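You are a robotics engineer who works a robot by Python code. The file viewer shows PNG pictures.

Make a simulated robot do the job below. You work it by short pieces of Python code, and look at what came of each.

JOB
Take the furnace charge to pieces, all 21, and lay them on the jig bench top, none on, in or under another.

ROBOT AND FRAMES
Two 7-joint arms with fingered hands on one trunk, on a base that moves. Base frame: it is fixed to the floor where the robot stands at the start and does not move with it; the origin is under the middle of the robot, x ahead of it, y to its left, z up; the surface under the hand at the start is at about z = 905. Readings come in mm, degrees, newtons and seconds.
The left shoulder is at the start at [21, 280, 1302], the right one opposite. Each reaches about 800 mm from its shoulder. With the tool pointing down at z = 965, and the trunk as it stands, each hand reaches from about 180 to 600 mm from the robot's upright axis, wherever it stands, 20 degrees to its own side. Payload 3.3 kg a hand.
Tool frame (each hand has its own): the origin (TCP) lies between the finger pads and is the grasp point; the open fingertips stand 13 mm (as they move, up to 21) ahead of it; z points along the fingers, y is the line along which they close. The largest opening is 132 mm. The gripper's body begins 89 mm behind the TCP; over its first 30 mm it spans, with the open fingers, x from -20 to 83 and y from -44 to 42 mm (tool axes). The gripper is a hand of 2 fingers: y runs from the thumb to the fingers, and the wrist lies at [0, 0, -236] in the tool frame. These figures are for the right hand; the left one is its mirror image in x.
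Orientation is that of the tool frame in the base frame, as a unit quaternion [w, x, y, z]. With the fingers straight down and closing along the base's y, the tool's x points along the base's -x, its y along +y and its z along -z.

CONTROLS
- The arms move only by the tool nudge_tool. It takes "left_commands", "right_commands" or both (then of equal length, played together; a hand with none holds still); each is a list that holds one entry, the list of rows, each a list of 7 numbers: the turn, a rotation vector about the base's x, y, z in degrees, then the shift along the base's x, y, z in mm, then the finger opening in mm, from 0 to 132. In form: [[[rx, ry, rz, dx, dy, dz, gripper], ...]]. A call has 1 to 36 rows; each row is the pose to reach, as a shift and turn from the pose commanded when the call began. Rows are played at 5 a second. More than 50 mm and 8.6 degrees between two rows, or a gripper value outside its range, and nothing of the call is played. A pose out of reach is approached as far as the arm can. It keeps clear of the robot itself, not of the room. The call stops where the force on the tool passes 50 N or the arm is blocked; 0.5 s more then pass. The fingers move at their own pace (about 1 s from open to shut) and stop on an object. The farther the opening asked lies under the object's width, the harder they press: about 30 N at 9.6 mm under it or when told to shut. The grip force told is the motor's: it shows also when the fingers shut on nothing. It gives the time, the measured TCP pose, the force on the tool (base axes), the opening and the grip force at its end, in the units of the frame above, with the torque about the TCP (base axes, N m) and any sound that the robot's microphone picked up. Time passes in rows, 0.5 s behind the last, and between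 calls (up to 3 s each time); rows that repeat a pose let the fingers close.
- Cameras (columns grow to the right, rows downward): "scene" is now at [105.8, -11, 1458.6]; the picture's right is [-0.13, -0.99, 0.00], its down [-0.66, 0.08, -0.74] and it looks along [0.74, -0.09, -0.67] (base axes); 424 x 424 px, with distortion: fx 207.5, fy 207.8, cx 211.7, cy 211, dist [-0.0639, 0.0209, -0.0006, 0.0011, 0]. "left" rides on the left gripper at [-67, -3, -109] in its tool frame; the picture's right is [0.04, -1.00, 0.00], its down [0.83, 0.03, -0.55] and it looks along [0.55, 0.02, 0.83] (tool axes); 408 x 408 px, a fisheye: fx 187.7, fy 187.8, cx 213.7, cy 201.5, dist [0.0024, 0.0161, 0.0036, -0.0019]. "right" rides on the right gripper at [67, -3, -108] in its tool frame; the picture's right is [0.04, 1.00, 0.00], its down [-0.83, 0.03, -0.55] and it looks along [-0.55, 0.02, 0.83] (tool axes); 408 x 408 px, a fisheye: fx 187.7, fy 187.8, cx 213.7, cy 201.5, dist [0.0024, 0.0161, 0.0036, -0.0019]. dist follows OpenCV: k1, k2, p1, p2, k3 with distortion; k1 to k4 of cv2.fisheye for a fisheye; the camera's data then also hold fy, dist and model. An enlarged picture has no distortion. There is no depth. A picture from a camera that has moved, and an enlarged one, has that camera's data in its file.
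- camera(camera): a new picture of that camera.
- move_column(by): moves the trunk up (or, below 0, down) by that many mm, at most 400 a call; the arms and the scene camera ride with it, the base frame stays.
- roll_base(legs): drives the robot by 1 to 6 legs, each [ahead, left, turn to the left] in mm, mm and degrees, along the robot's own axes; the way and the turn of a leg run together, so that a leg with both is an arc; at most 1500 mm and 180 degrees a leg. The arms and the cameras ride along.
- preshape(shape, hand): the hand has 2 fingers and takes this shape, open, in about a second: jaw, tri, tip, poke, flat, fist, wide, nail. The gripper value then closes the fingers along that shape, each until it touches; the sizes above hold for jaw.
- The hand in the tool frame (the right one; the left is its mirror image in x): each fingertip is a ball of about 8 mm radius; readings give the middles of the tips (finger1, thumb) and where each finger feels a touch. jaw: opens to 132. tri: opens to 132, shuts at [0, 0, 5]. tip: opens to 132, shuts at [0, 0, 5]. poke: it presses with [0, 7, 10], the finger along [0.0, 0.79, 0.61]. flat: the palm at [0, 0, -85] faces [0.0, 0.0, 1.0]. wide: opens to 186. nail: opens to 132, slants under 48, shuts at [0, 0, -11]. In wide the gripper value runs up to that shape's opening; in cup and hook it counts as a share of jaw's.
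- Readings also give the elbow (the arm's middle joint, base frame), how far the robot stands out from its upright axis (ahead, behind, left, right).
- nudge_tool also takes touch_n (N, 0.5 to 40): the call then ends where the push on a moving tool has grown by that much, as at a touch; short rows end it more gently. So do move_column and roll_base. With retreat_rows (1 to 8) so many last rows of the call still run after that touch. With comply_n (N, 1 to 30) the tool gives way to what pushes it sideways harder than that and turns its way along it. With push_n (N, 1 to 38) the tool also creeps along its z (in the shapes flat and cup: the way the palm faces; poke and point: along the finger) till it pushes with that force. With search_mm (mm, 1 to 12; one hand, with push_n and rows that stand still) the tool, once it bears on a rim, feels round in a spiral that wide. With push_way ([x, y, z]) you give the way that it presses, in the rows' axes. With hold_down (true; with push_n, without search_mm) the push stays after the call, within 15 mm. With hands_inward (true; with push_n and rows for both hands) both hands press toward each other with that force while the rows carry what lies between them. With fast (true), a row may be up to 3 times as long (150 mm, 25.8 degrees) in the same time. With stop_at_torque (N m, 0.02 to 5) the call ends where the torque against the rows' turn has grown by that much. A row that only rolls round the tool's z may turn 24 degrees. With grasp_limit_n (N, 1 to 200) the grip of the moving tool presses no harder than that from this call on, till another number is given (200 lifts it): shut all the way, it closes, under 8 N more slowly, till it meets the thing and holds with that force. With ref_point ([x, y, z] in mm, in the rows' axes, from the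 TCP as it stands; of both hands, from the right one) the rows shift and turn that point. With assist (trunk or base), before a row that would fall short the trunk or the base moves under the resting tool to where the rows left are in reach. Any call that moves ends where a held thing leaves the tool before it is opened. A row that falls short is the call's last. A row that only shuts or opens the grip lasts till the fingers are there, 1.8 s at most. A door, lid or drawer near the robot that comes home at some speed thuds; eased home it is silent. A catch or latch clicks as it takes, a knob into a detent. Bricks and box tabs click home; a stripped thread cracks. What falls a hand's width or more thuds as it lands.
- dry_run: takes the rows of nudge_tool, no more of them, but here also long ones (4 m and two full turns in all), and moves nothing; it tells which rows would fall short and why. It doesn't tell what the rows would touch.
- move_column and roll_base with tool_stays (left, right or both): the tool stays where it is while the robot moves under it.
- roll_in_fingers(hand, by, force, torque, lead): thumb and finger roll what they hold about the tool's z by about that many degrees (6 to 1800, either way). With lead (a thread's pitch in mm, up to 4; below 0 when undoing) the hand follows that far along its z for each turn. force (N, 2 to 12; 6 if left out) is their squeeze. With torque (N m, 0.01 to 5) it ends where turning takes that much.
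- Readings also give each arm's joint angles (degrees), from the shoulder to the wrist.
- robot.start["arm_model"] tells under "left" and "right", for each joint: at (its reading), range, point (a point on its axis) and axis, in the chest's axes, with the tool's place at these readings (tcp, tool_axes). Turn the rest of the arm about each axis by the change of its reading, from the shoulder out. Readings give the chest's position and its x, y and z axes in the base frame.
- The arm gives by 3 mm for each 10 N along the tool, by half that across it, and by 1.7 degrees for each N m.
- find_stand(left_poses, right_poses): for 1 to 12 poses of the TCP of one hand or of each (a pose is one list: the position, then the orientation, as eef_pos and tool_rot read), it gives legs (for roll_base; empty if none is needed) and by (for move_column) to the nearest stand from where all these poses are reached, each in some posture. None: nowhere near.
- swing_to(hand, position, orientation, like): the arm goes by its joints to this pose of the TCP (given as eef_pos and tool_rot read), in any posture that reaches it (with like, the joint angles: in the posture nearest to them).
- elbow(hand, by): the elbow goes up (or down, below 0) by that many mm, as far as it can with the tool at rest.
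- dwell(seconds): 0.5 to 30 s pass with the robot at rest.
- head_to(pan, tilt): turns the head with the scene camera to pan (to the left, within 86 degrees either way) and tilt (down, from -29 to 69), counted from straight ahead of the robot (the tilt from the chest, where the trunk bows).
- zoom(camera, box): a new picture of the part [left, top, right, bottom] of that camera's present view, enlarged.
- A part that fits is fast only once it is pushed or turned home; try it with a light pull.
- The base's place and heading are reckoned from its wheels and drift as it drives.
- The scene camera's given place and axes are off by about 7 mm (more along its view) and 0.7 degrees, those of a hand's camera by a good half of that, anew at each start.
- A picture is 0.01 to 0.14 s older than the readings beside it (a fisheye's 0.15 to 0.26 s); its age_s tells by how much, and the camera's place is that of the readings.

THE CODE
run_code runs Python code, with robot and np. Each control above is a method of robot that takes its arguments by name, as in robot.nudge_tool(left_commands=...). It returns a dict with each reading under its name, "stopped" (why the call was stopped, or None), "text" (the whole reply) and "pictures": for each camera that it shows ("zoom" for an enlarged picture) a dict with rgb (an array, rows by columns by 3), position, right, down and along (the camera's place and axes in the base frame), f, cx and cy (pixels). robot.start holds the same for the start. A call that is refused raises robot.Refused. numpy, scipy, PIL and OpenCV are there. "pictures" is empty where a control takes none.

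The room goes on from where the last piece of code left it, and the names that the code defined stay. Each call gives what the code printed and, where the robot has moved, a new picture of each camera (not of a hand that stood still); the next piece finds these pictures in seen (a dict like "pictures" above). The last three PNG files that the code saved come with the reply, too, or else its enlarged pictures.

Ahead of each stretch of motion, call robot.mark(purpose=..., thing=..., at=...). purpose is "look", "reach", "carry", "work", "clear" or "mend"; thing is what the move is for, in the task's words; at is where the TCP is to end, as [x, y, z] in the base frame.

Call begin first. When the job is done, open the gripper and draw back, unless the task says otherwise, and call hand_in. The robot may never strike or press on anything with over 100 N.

Request:
begin()

```text
The code runs in /workdir/runs/start0.
time: 0.0
left_eef_pos: [375.4, 167.2, 1320.0]
left_tool_rot: [-0.001, 0.001, 1.0, 0.0]
left_wrist_force: [0.5, 0.2, -0.2]
left_ft_torque: [0.01, -0.02, -0.01]
left_grip_width: 131.9
left_finger_force: 0.0
left_shape: jaw
left_fingertips: [[0.0, 74.4, 4.6], [-0.4, -74.9, 4.8]]
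left_joint angles: [155.4, -2.9, -137.7, 71.4, -81.4, 75.3, -130.9]
left_elbow: [165.8, 245.2, 1556.9]
right_eef_pos: [394.0, -113.3, 1318.7]
right_tool_rot: [0.0, 0.0, 1.0, 0.0]
right_wrist_force: [0.5, 0.1, 0.1]
right_ft_torque: [-0.01, -0.02, 0.02]
right_grip_width: 131.9
right_finger_force: 0.1
right_shape: jaw
right_fingertips: [[0.5, 74.2, 4.7], [-0.2, -74.4, 5.0]]
right_joint angles: [154.1, -13.6, -145.7, 62.8, -65.3, 85.2, 61.1]
right_elbow: [167.8, -197.2, 1542.3]
trunk travel left (down, up): [-583.0, 178.0]
robot x, y, heading: [4.0, 3.0, 0.1]
stands out: [466.0, 280.0, 342.0, 343.0]
chest position: [6.3, 0.2, 1301.2]
chest axes: [[1.0, 0.0, -0.0098], [0.0, 1.0, -0.0003], [0.0098, 0.0003, 1.0]]
head pan, tilt: [-7.3, 41.9]
at 0 s; pictures: scene, right, left
```

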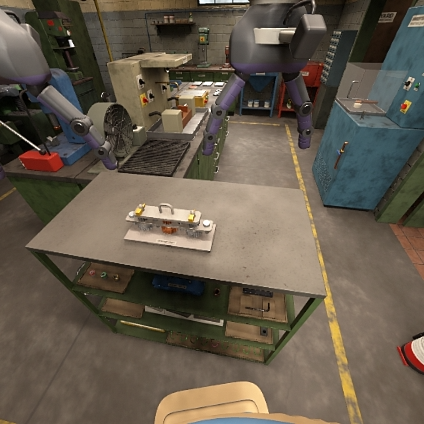

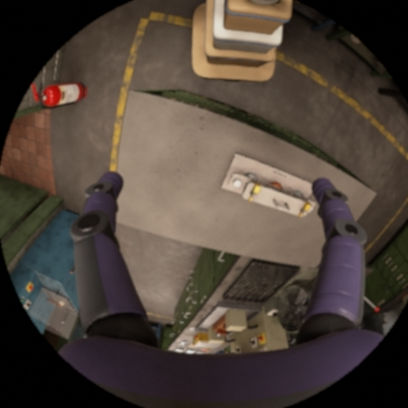

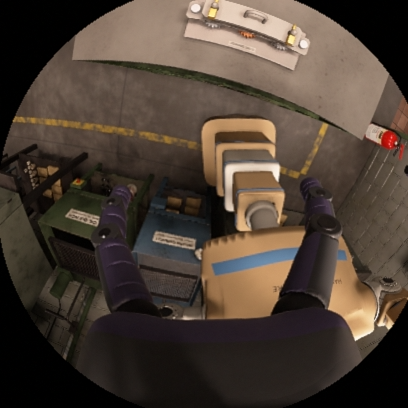

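```python
import pprint
s=robot.start
print({k:v for k,v in s.items() if k not in('pictures','arm_model')})
for k,p in s['pictures'].items(): print(k,{a:b for a,b in p.items() if a!='rgb'})
pprint.pprint(s['arm_model'])
z1=robot.zoom(camera='scene',box=[115,165,225,275])
z2=robot.zoom(camera='right',box=[215,135,325,245])
z3=robot.zoom(camera='left',box=[180,0,320,140])
print(z1['text'])
print({a:b for a,b in z1['pictures']['zoom'].items() if a!='rgb'}, z1['pictures']['zoom']['rgb'].shape)
```

```text
{'stopped': None, 'text': 'time: 0.0\nleft_eef_pos: [375.4, 167.2, 1320.0]\nleft_tool_rot: [-0.001, 0.001, 1.0, 0.0]\nleft_wrist_force: [0.5, 0.2, -0.2]\nleft_ft_torque: [0.01, -0.02, -0.01]\nleft_grip_width: 131.9\nleft_finger_force: 0.0\nleft_shape: jaw\nleft_fingertips: [[0.0, 74.4, 4.6], [-0.4, -74.9, 4.8]]\nleft_joint angles: [155.4, -2.9, -137.7, 71.4, -81.4, 75.3, -130.9]\nleft_elbow: [165.8, 245.2, 1556.9]\nright_eef_pos: [394.0, -113.3, 1318.7]\nright_tool_rot: [0.0, 0.0, 1.0, 0.0]\nright_wrist_force: [0.5, 0.1, 0.1]\nright_ft_torque: [-0.01, -0.02, 0.02]\nright_grip_width: 131.9\nright_finger_force: 0.1\nright_shape: jaw\nright_fingertips: [[0.5, 74.2, 4.7], [-0.2, -74.4, 5.0]]\nright_joint angles: [154.1, -13.6, -145.7, 62.8, -65.3, 85.2, 61.1]\nright_elbow: [167.8, -197.2, 1542.3]\ntrunk travel left (down, up): [-583.0, 178.0]\nrobot x, y, heading: [4.0, 3.0, 0.1]\nstands out: [466.0, 280.0, 342.0, 343.0]\nchest position: [6.3, 0.2, 1301.2]\nchest axes: [[1.0, 0.0, -0.0098], [0.0, 1.0, -0.0003], [0.0098, 0.0003, 1.0]]\nhead pan, tilt: [-7.3, 41.9]', 'time': 0.0, 'left_eef_pos': [375.4, 167.2, 1320.0], 'left_tool_rot': [-0.001, 0.001, 1.0, 0.0], 'left_wrist_force': [0.5, 0.2, -0.2], 'left_ft_torque': [0.01, -0.02, -0.01], 'left_grip_width': 131.9, 'left_finger_force':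 0.0, 'left_shape': 'jaw', 'left_fingertips': [[0.0, 74.4, 4.6], [-0.4, -74.9, 4.8]], 'left_joint angles': [155.4, -2.9, -137.7, 71.4, -81.4, 75.3, -130.9], 'left_elbow': [165.8, 245.2, 1556.9], 'right_eef_pos': [394.0, -113.3, 1318.7], 'right_tool_rot': [0.0, 0.0, 1.0, 0.0], 'right_wrist_force': [0.5, 0.1, 0.1], 'right_ft_torque': [-0.01, -0.02, 0.02], 'right_grip_width': 131.9, 'right_finger_force': 0.1, 'right_shape': 'jaw', 'right_fingertips': [[0.5, 74.2, 4.7], [-0.2, -74.4, 5.0]], 'right_joint angles': [154.1, -13.6, -145.7, 62.8, -65.3, 85.2, 61.1], 'right_elbow': [167.8, -197.2, 1542.3], 'trunk travel left (down, up)': [-583.0, 178.0], 'robot x, y, heading': [4.0, 3.0, 0.1], 'stands out': [466.0, 280.0, 342.0, 343.0], 'chest position': [6.3, 0.2, 1301.2], 'chest axes': [[1.0, 0.0, -0.0098], [0.0, 1.0, -0.0003], [0.0098, 0.0003, 1.0]], 'head pan, tilt': [-7.3, 41.9]}
scene {'position': array([ 105.8,  -11. , 1458.6]), 'right': array([-1.266e-01, -9.920e-01,  7.000e-04]), 'down': array([-0.6647,  0.0843, -0.7423]), 'along': array([ 0.7363, -0.0945, -0.67  ]), 'f': 207.5, 'cx': 211.7, 'cy': 211.0, 'fy': 207.8, 'dist': array([-0.0639,  0.0209, -0.0006,  0.0011,  0.    ]), 'model': 'radial', 'age_s': 0.016}
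right {'position': array([ 326.5, -116. , 1426.8]), 'right': array([-4.060e-02,  9.992e-01,  2.000e-04]), 'down': array([0.8329, 0.0337, 0.5523]), 'along': array([ 0.5519,  0.0226, -0.8336]), 'f': 187.7, 'cx': 213.7, 'cy': 201.5, 'fy': 187.8, 'dist': array([ 0.0024,  0.0161,  0.0036, -0.0019]), 'model': 'fisheye', 'age_s': 0.183}
left {'position': array([ 441.8,  165.1, 1428.8]), 'right': array([-0.0413, -0.9992, -0.0018]), 'down': array([-0.8312,  0.0334,  0.5549]), 'along': array([-0.5545,  0.0244, -0.8319]), 'f': 187.7, 'cx': 213.7, 'cy': 201.5, 'fy': 187.8, 'dist': array([ 0.0024,  0.0161,  0.0036, -0.0019]), 'model': 'fisheye', 'age_s': 0.206}
{'left': {'at': [155.39, -2.94, -137.74, 71.38, -81.45, 75.29, -130.92],
          'axis': [[0.0, -1.0, -0.0003],
                   [-0.9105, -0.0001, 0.4135],
                   [-0.413, 0.0515, -0.9093],
                   [0.628, 0.7392, -0.2433],
                   [-0.1807, -0.1656, -0.9695],
                   [-0.6552, 0.7555, -0.0069],
                   [-0.0114, -0.0008, 0.9999]],
          'point': [[15.7, 213.8, 1.0],
                    [15.7, 279.9, 1.0],
                    [51.8, 275.4, 80.5],
                    [154.7, 245.9, 256.2],
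                    [309.7, 121.3, 277.8],
                    [361.6, 166.1, 260.5],
                    [362.2, 166.2, 205.5]],
          'range': [[-66.0, 170.0],
                    [-23.0, 147.0],
                    [-147.0, 147.0],
                    [2.0, 144.0],
                    [-84.0, 84.0],
                    [-115.0, 115.0],
                    [-172.0, 172.0]],
          'slides': [False, False, False, False, False, False, False],
          'tcp': [364.3, 166.3, 24.1],
          'tool_axes': [[-0.9999, -0.0003, -0.0114],
                        [-0.0003, 1.0, 0.0008],
                        [0.0114, 0.0008, -0.9999]]},
 'right': {'at': [154.11, -13.62, -145.75, 62.83, -65.25, 85.2, 61.15],
           'axis': [[0.0, -1.0, -0.0003],
                    [0.901, 0.0001, -0.4338],
                    [0.4216, 0.2353, 0.8757],
                    [-0.5916, 0.8033, 0.069],
                    [0.0613, -0.0405, 0.9973],
                    [0.4825, 0.8759, 0.0059],
                    [0.0121, 0.0001, -0.9999]],
           'point': [[15.7, -214.5, 0.9],
                     [15.7, -280.6, 0.9],
                     [52.6, -260.0, 77.4],
                     [158.0, -196.6, 242.3],
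                     [318.9, -80.1, 265.6],
                     [380.7, -114.1, 260.4],
                     [381.4, -114.1, 205.4]],
           'range': [[-66.0, 170.0],
                     [-23.0, 147.0],
                     [-147.0, 147.0],
                     [2.0, 144.0],
                     [-84.0, 84.0],
                     [-115.0, 115.0],
                     [-172.0, 172.0]],
           'slides': [False, False, False, False, False, False, False],
           'tcp': [383.6, -114.1, 24.1],
           'tool_axes': [[-0.9999, -0.0001, -0.0121],
                         [-0.0001, 1.0, 0.0001],
                         [0.0121, 0.0001, -0.9999]]}}
3.78 times; it has an f, cx and cy of its own
{'position': array([ 105.8,  -11. , 1458.6]), 'right': array([-1.266e-01, -9.920e-01,  7.000e-04]), 'down': array([-0.6647,  0.0843, -0.7423]), 'along': array([ 0.7363, -0.0945, -0.67  ]), 'f': 784.6, 'cx': 373.2, 'cy': 176.9, 'age_s': 0.016} (424, 424, 3)
at 0 s; pictures: 002_zoom.png, 003_zoom.png, 004_zoom.png
```

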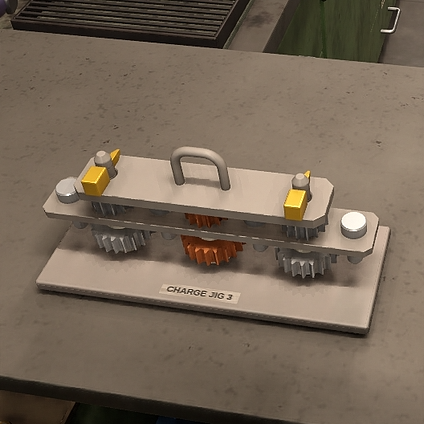

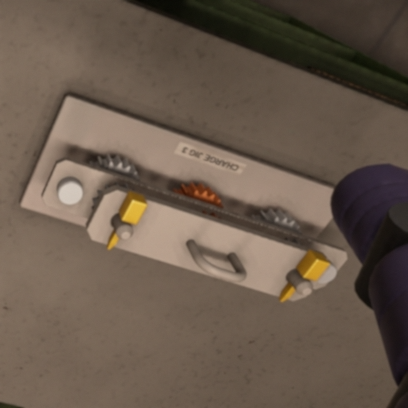

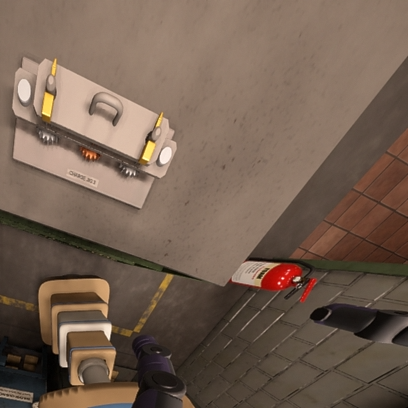

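```python
from PIL import Image
import cv2
def save(p,name,k=2):
    im=Image.fromarray(p['rgb'] if isinstance(p,dict) else p)
    im.resize((int(im.width*k),int(im.height*k)),Image.LANCZOS).save(name)
def Z(cam,box):
    return robot.zoom(camera=cam,box=box)['pictures']['zoom']
a=Z('scene',[120,190,175,245]); b=Z('scene',[165,198,220,253]); c=Z('scene',[145,195,195,245])
save(a,'a.png');save(b,'b.png');save(c,'c.png')
```

```text
at 0 s; pictures: a.png, b.png, c.png
```

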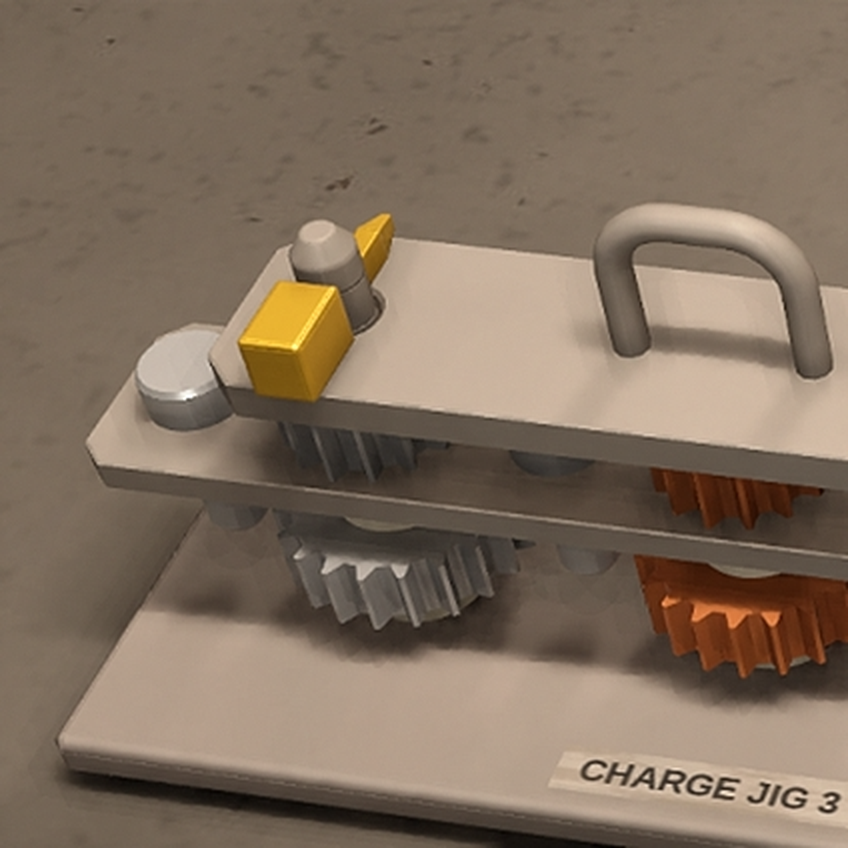

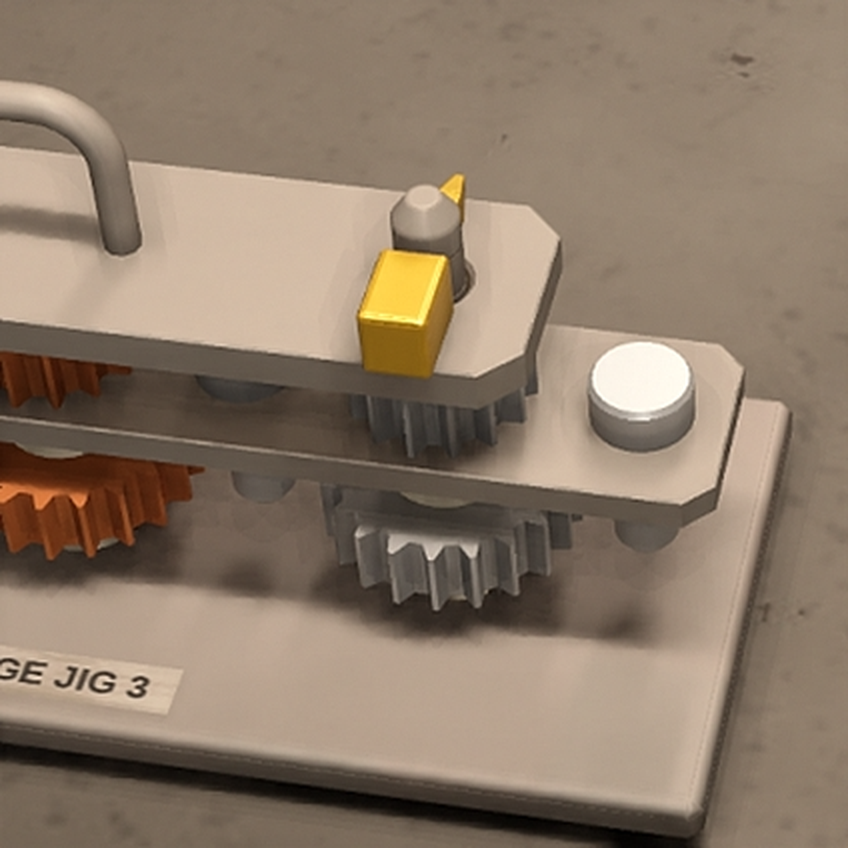

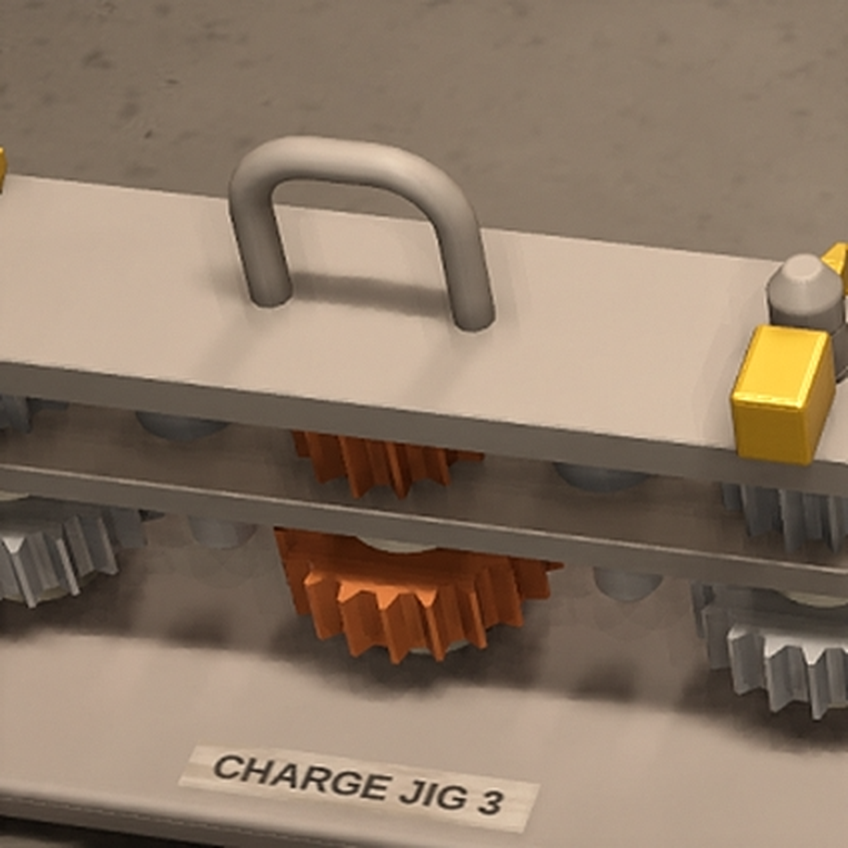

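```python
r1=Z('right',[218,150,278,210]); r2=Z('right',[265,165,325,225]); l1=Z('left',[180,0,260,70]); l2=Z('left',[250,5,320,75])
save(r1,'a.png');save(r2,'b.png')
save(np.hstack([l1['rgb'],l2['rgb']]),'c.png',1.5)
for p in (a,b,c,r1,r2,l1,l2): print({k:v for k,v in p.items() if k!='rgb'},p['rgb'].shape)
```

```text
{'position': array([ 105.8,  -11. , 1458.6]), 'right': array([-1.266e-01, -9.920e-01,  7.000e-04]), 'down': array([-0.6647,  0.0843, -0.7423]), 'along': array([ 0.7363, -0.0945, -0.67  ]), 'f': 1562.1, 'cx': 700.8, 'cy': 162.1, 'age_s': 0.016} (424, 424, 3)
{'position': array([ 105.8,  -11. , 1458.6]), 'right': array([-1.266e-01, -9.920e-01,  7.000e-04]), 'down': array([-0.6647,  0.0843, -0.7423]), 'along': array([ 0.7363, -0.0945, -0.67  ]), 'f': 1591.0, 'cx': 360.5, 'cy': 100.0, 'age_s': 0.016} (424, 424, 3)
{'position': array([ 105.8,  -11. , 1458.6]), 'right': array([-1.266e-01, -9.920e-01,  7.000e-04]), 'down': array([-0.6647,  0.0843, -0.7423]), 'along': array([ 0.7363, -0.0945, -0.67  ]), 'f': 1738.6, 'cx': 564.0, 'cy': 135.4, 'age_s': 0.016} (424, 424, 3)
{'position': array([ 326.5, -116. , 1426.8]), 'right': array([-4.060e-02,  9.992e-01,  2.000e-04]), 'down': array([0.8329, 0.0337, 0.5523]), 'along': array([ 0.5519,  0.0226, -0.8336]), 'f': 1189.1, 'cx': -27.3, 'cy': 350.1, 'age_s': 0.183} (408, 408, 3)
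{'position': array([ 326.5, -116. , 1426.8]), 'right': array([-4.060e-02,  9.992e-01,  2.000e-04]), 'down': array([0.8329, 0.0337, 0.5523]), 'along': array([ 0.5519,  0.0226, -0.8336]), 'f': 1018.1, 'cx': -285.4, 'cy': 244.7, 'age_s': 0.183} (408, 408, 3)
{'position': array([ 441.8,  165.1, 1428.8]), 'right': array([-0.0413, -0.9992, -0.0018]), 'down': array([-0.8312,  0.0334,  0.5549]), 'along': array([-0.5545,  0.0244, -0.8319]), 'f': 426.9, 'cx': 179.0, 'cy': 764.9, 'age_s': 0.206} (408, 408, 3)
{'position': array([ 441.8,  165.1, 1428.8]), 'right': array([-0.0413, -0.9992, -0.0018]), 'down': array([-0.8312,  0.0334,  0.5549]), 'along': array([-0.5545,  0.0244, -0.8319]), 'f': 213.2, 'cx': -49.5, 'cy': 457.1, 'age_s': 0.206} (408, 408, 3)
at 0 s; pictures: a.png, b.png, c.png
```

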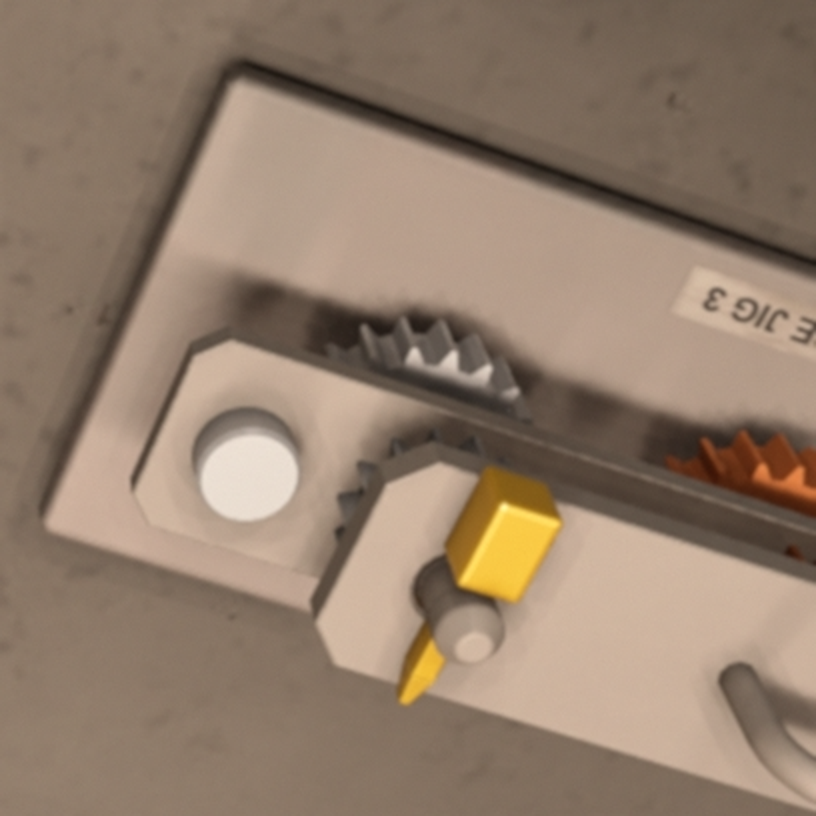

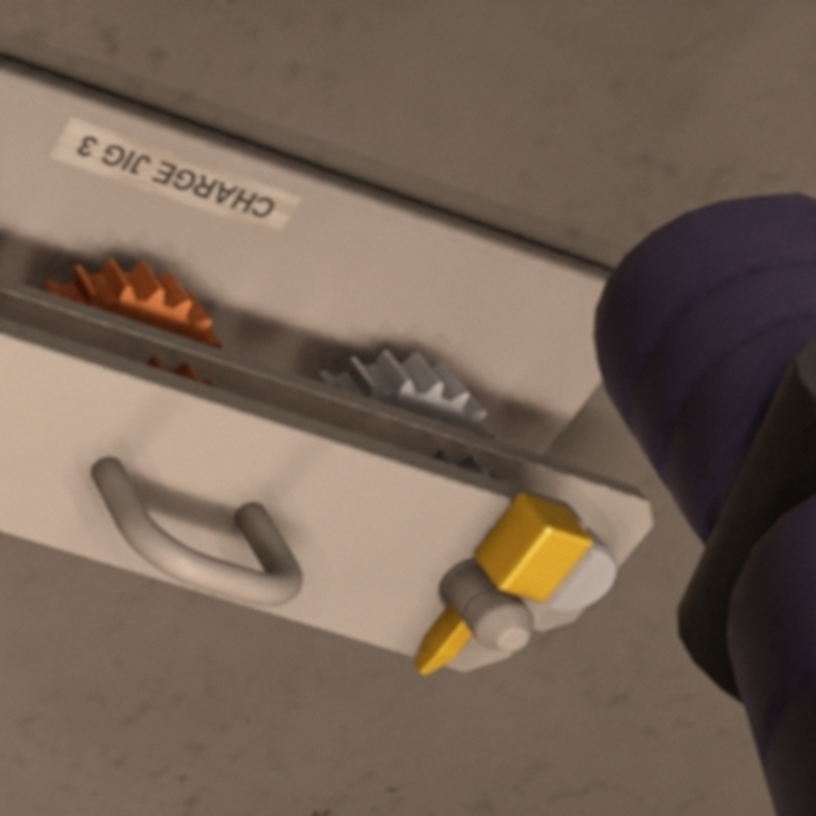

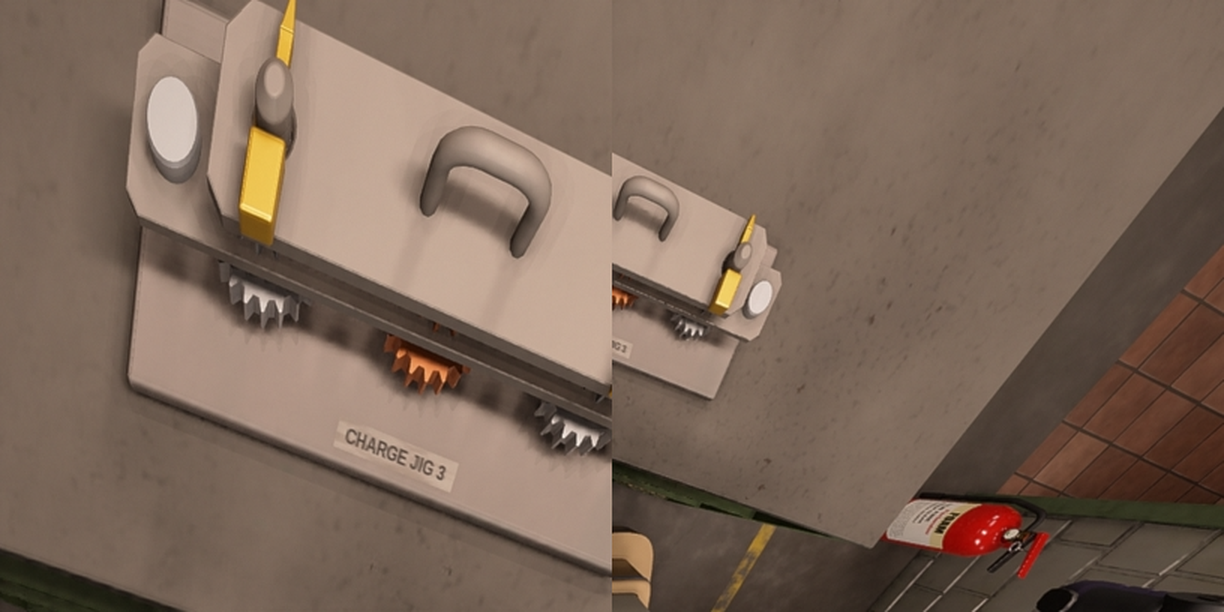

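```python
np.set_printoptions(precision=1,suppress=True,linewidth=150)
def ray(p,u,v,k=1):
    u=(u+.5)/k-.5; v=(v+.5)/k-.5
    if 'dist' in p and p.get('model') is not None:
        K=np.array([[p['f'],0,p['cx']],[0,p.get('fy',p['f']),p['cy']],[0,0,1.]])
        pt=np.array([[[u,v]]],float)
        if p['model']=='fisheye':
            x,y=(u-p['cx'])/p['f'],(v-p['cy'])/p['fy']; td=np.hypot(x,y); t=td; D=p['dist']
            for _ in range(30): t=td/(1+D[0]*t**2+D[1]*t**4+D[2]*t**6+D[3]*t**8)
            dc=np.array([np.sin(t)*x/max(td,1e-9),np.sin(t)*y/max(td,1e-9),np.cos(t)])
        else:
            x,y=cv2.undistortPoints(pt,K,np.array(p['dist']))[0,0]; dc=np.array([x,y,1])
    else:
        dc=np.array([(u-p['cx'])/p['f'],(v-p['cy'])/p['f'],1])
    d=dc[0]*p['right']+dc[1]*p['down']+dc[2]*p['along']
    return np.array(p['position'],float),d/np.linalg.norm(d)
def tri(*rs):
    A=np.zeros((3,3));B=np.zeros(3)
    for o,d in rs:
        M=np.eye(3)-np.outer(d,d);A+=M;B+=M@o
    X=np.linalg.solve(A,B)
    return X,np.array([np.linalg.norm(np.cross(X-o,d)) for o,d in rs])
def onz(r,z):
    o,d=r; return o+d*(z-o[2])/d[2]
def proj(p,X,k=1):
    v=np.array(X,float)-p['position']; c=np.array([v@p['right'],v@p['down'],v@p['along']])
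    if p.get('model')=='fisheye':
        r=np.hypot(c[0],c[1]);t=np.arctan2(r,c[2]);D=p['dist'];td=t*(1+D[0]*t**2+D[1]*t**4+D[2]*t**6+D[3]*t**8)
        u,w=p['f']*td*c[0]/max(r,1e-9)+p['cx'],p['fy']*td*c[1]/max(r,1e-9)+p['cy']
    elif p.get('model')=='radial':
        K=np.array([[p['f'],0,p['cx']],[0,p['fy'],p['cy']],[0,0,1.]])
        u,w=cv2.projectPoints(c[None],np.zeros(3),np.zeros(3),K,np.array(p['dist']))[0].ravel()
    else: u,w=p['f']*c[0]/c[2]+p['cx'],p['f']*c[1]/c[2]+p['cy']
    return np.array([(u+.5)*k-.5,(w+.5)*k-.5])
P={
'postL':[ray(a,316,236,2),ray(r2,510,636,2),ray(l1,275,80,1.5)],
'postR':[ray(b,423,198,2),ray(r1,475,645,2),ray(l2,744-612,252,1.5)],
'pinL':[ray(a,184,364,2),ray(r2,578,574,2),ray(l1,172,118,1.5)],
'pinR':[ray(b,642,379,2),ray(r1,249,474,2),ray(l2,760-612,298,1.5)],
'hL':[ray(c,270,296,2),ray(r2,251,517,2),ray(l1,430,206,1.5)],
'hR':[ray(c,475,319,2),ray(r2,107,472,2),ray(l1,519,247,1.5)],
'baseFR':[ray(b,700,810,2),ray(r1,233,76,2),ray(l2,711-612,393,1.5)],
'baseFL':[ray(a,62,740,2),ray(l1,130,378,1.5)],
'baseBR':[ray(b,787,404,2),ray(r1,47,521,2)],
'wR_topFL':[ray(b,359,317,2),ray(r1,561,520,2)],
'wR_topFR':[ray(b,431,323,2),ray(r1,506,503,2)],
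'wR_topBL':[ray(b,381,251,2),ray(r1,516,602,2)],
'wR_topBR':[ray(b,447,256,2),ray(r1,462,586,2)],
'wR_botFR':[ray(b,431,375,2),ray(r1,487,465,2)],
'wR_tip':[ray(b,460,176,2),ray(r1,404,702,2)],
'wL_topFL':[ray(a,240,343,2),ray(r2,592,541,2)],
'wL_topFR':[ray(a,306,351,2),ray(r2,549,526,2)],
'wL_topBL':[ray(a,280,282,2),ray(r2,544,602,2)],
'wL_topBR':[ray(a,339,288,2),ray(r2,501,589,2)],
'wL_botFR':[ray(a,317,401,2),ray(r2,521,493,2)],
'wL_tip':[ray(a,388,214,2),ray(r2,421,671,2)],
}
T={}
for k,v in P.items():
    T[k],e=tri(*v); print(k,T[k],e)
sc=robot.start['pictures']['scene']
for uv in [(27,246),(104,171),(305,190),(326,293)]: print(uv,onz(ray(sc,*uv),905))
save(sc,'a.png',2.5)
```

```text
postL [ 622.2  154.3 1037.8] [4.9 6.2 4.4]
postR [ 576.3   -5.  1032.7] [8.  6.2 4.5]
pinL [633.6 193.9 996.2] [5.4 7.6 5.7]
pinR [563.7 -46.5 988.7] [8.2 6.5 4.6]
hL [ 603.6   93.5 1015.8] [5.9 5.5 3.7]
hR [ 593.1   55.9 1014.1] [6.7 5.6 3.9]
baseFR [507.7 -49.7 914.9] [10.4 10.   7. ]
baseFL [597.1 231.2 919.3] [2.5 2.5]
baseBR [581.8 -84.7 966. ] [1.9 1.9]
wR_topFL [ 530.6    2.4 1051.7] [1. 1.]
wR_topFR [ 525.3   -9.9 1054.6] [2. 2.]
wR_topBL [ 548.4   -2.5 1051.2] [0.9 0.9]
wR_topBR [ 543.6  -14.2 1053.5] [1.6 1.6]
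wR_botFR [ 526.2   -9.6 1039.7] [1.2 1.2]
wR_tip [ 575.   -18.6 1045.1] [1.2 1.2]
wL_topFL [ 578.4  156.  1050.3] [0.7 0.7]
wL_topFR [ 572.8  142.8 1052.3] [1.3 1.3]
wL_topBL [ 595.3  150.7 1050.8] [0.7 0.7]
wL_topBR [ 591.3  138.7 1051.6] [1. 1.]
wL_botFR [ 574.2  144.  1037.5] [0.9 0.9]
wL_tip [ 622.5  134.  1043.4] [0.3 0.3]
(27, 246) [614.6 571.7 905. ]
(104, 171) [1090.6  426.   905. ]
(305, 190) [ 801.8 -527.6  905. ]
(326, 293) [ 331.5 -364.9  905. ]
at 0 s; pictures: a.png
```

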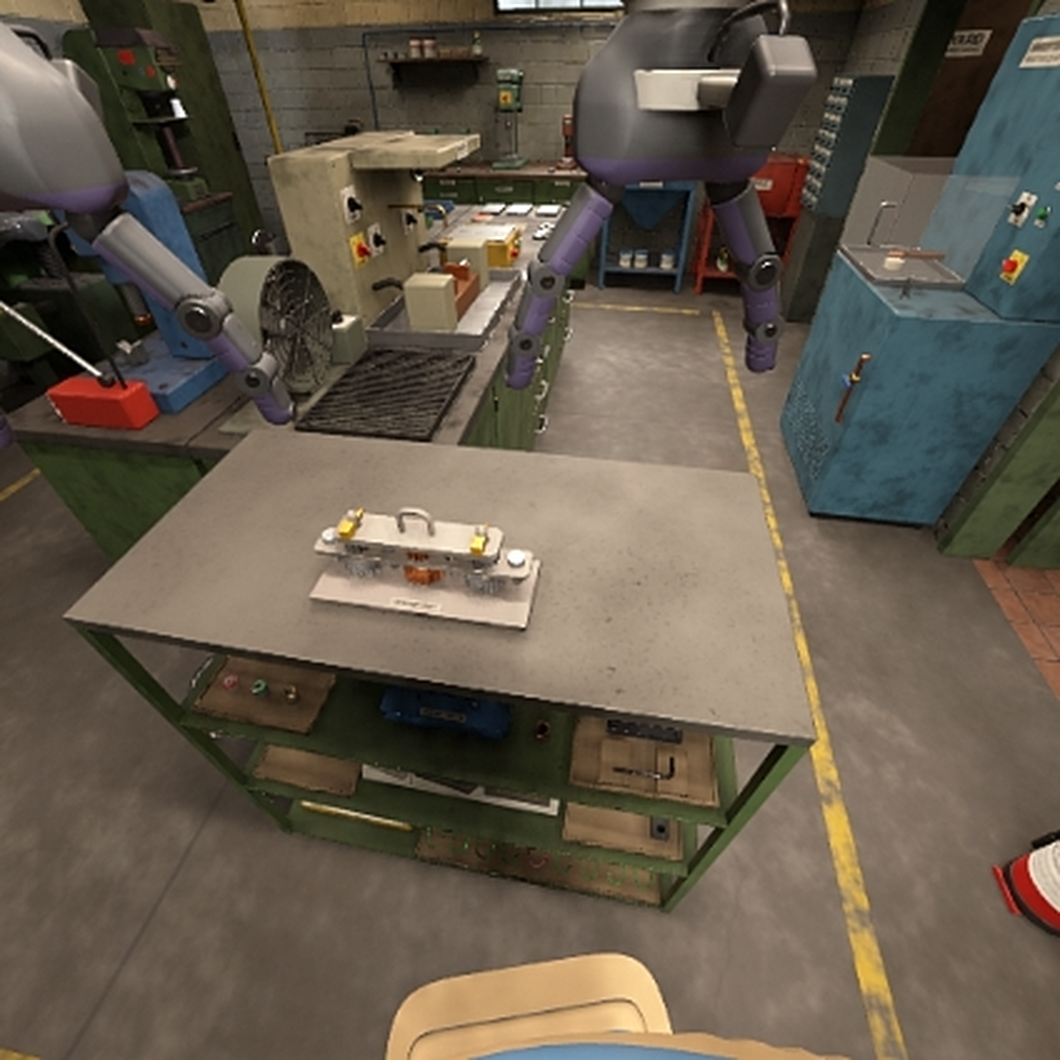

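```python
L0=robot.start['pictures']['left'];R0=robot.start['pictures']['right']
print(tri(ray(L0,240,117),ray(R0,233,80),ray(sc,208,384)))
for uv in [(203,122),(277,122),(240,117)]: print(onz(ray(L0,*uv),250),onz(ray(L0,*uv),150))
for uv in [(100,133),(200,150),(150,190),(200,195),(70,190),(30,160)]: print(uv,onz(ray(L0,*uv),0),onz(ray(L0,*uv),800))
for uv in [(112,331),(266,363)]: print(uv,onz(ray(sc,*uv),0))
save(L0,'a.png',2.5);save(R0,'b.png',2.5)
```

```text
(array([258.3,  -3.2, 188.1]), array([ 9.7, 12.7, 11.7]))
[248.4 241.4 250. ] [232.  247.8 150. ]
[ 247.5 -228.1  250. ] [ 231.  -261.5  150. ]
[273.8  12.1 250. ] [259.6  -0.8 150. ]
(100, 133) [ 227.5 1144.3    0. ] [347.5 596.  800. ]
(200, 150) [-16.9 295.1   0. ] [239.9 222.3 800. ]
(150, 190) [-361.   783.8    0. ] [ 88.5 437.4 800. ]
(200, 195) [-435.7  326.8    0. ] [ 55.6 236.3 800. ]
(70, 190) [-298.2 1758.9    0. ] [116.1 866.5 800. ]
(30, 160) [ 134.2 2253.3    0. ] [ 306.4 1084.1  800. ]
(112, 331) [632.4 577.4   0. ]
(266, 363) [ 341.7 -364.4    0. ]
at 0 s; pictures: a.png, b.png
```

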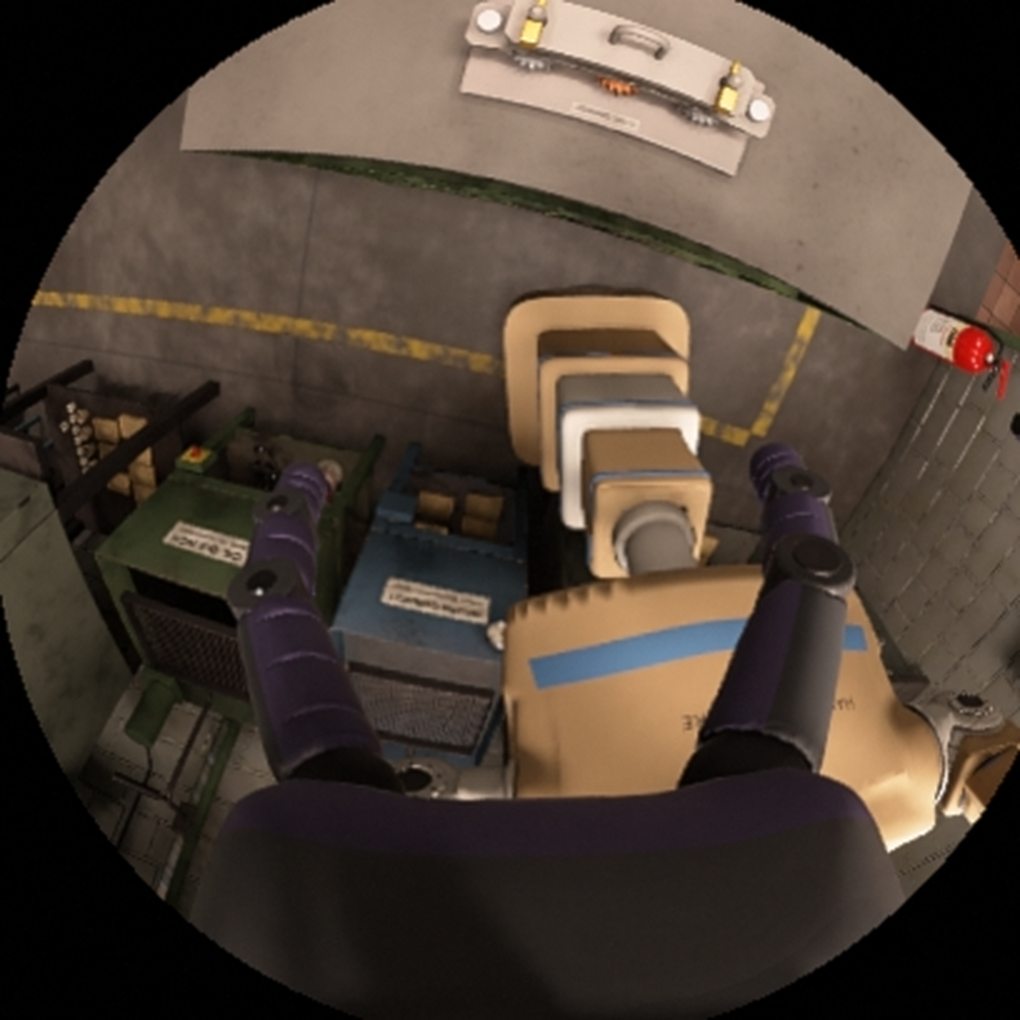

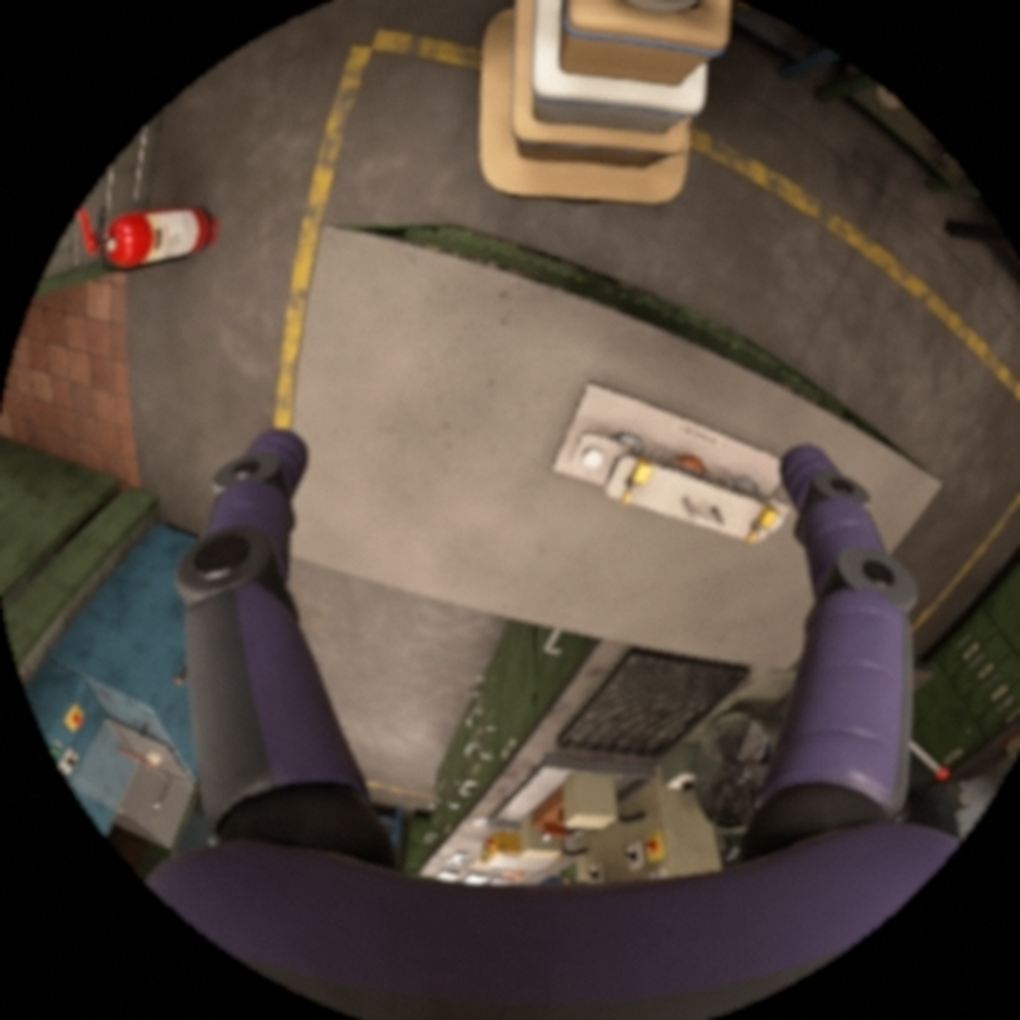

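```python
th=np.radians(-16.7)
V=np.array([[np.sin(th),-(1-np.cos(th))],[1-np.cos(th),np.sin(th)]])/th
al=np.linalg.solve(V,[153,205.5]);print(al)
robot.mark(purpose='reach',thing='furnace charge',at=[500,-30,1319])
r=robot.roll_base(legs=[[float(al[0]),float(al[1]),-16.7]])
print(r['text'])
```

```text
[122.  226.3]
time: 2.5
left_eef_pos: [565.9, 263.1, 1320.0]
left_tool_rot: [-0.001, 0.147, 0.989, 0.0]
left_wrist_force: [0.3, 0.8, -0.1]
left_ft_torque: [-0.01, 0.02, -0.01]
left_grip_width: 131.9
left_finger_force: 0.2
left_shape: jaw
left_fingertips: [[0.0, 74.4, 4.6], [-0.4, -74.9, 4.8]]
left_joint angles: [155.4, -2.9, -137.8, 71.4, -81.4, 75.4, -131.0]
left_elbow: [385.6, 401.8, 1558.5]
right_eef_pos: [503.0, -11.6, 1319.2]
right_tool_rot: [-0.002, 0.147, 0.989, -0.001]
right_wrist_force: [-0.2, -0.1, 0.8]
right_ft_torque: [0.01, 0.01, 0.02]
right_grip_width: 131.9
right_finger_force: 0.1
right_shape: jaw
right_fingertips: [[0.5, 74.2, 4.7], [-0.2, -74.4, 5.0]]
right_joint angles: [154.1, -13.7, -145.9, 62.8, -65.1, 85.4, 61.1]
right_elbow: [261.9, -25.1, 1542.4]
trunk travel left (down, up): [-583.0, 178.0]
robot x, y, heading: [160.2, 212.2, -16.8]
stands out: [466.0, 280.0, 342.0, 343.0]
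chest position: [165.5, 210.9, 1301.5]
chest axes: [[0.9566, -0.2913, -0.0098], [0.2913, 0.9566, -0.0003], [0.0094, -0.0026, 1.0]]
head pan, tilt: [-7.3, 41.9]
at 2 s; pictures: scene, right, left
```

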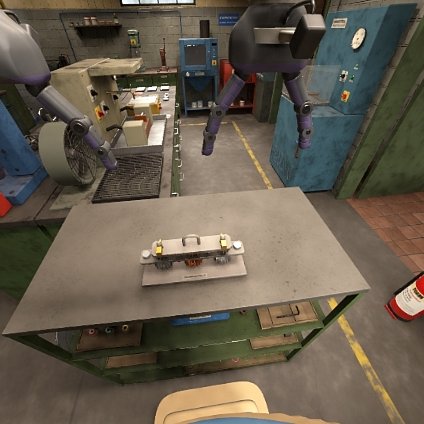

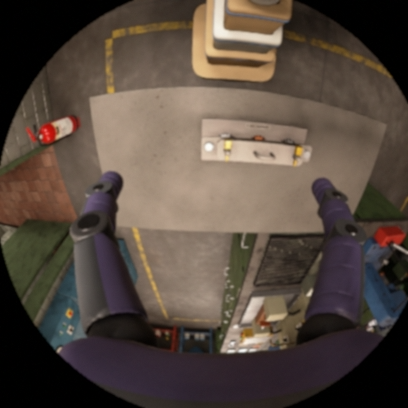

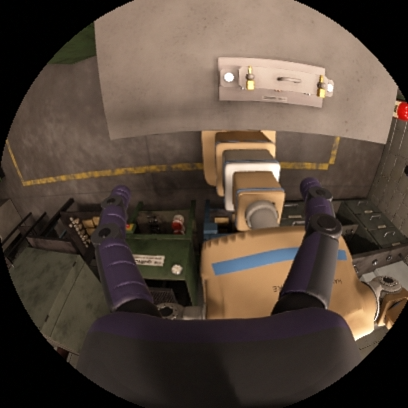

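```python
S1=dict(seen); st1=r
sa=Z('scene',[135,228,195,288]); sb=Z('scene',[190,222,250,282])
ra=Z('right',[195,110,260,175]); rb=Z('right',[255,115,320,180])
la=Z('left',[212,48,277,113]); lb=Z('left',[275,50,340,115])
save(np.hstack([sa['rgb'],sb['rgb']]),'a.png',2)
save(np.hstack([ra['rgb'],rb['rgb']]),'b.png',2)
save(np.hstack([la['rgb'],lb['rgb']]),'c.png',2)
```

```text
at 2 s; pictures: a.png, b.png, c.png
```

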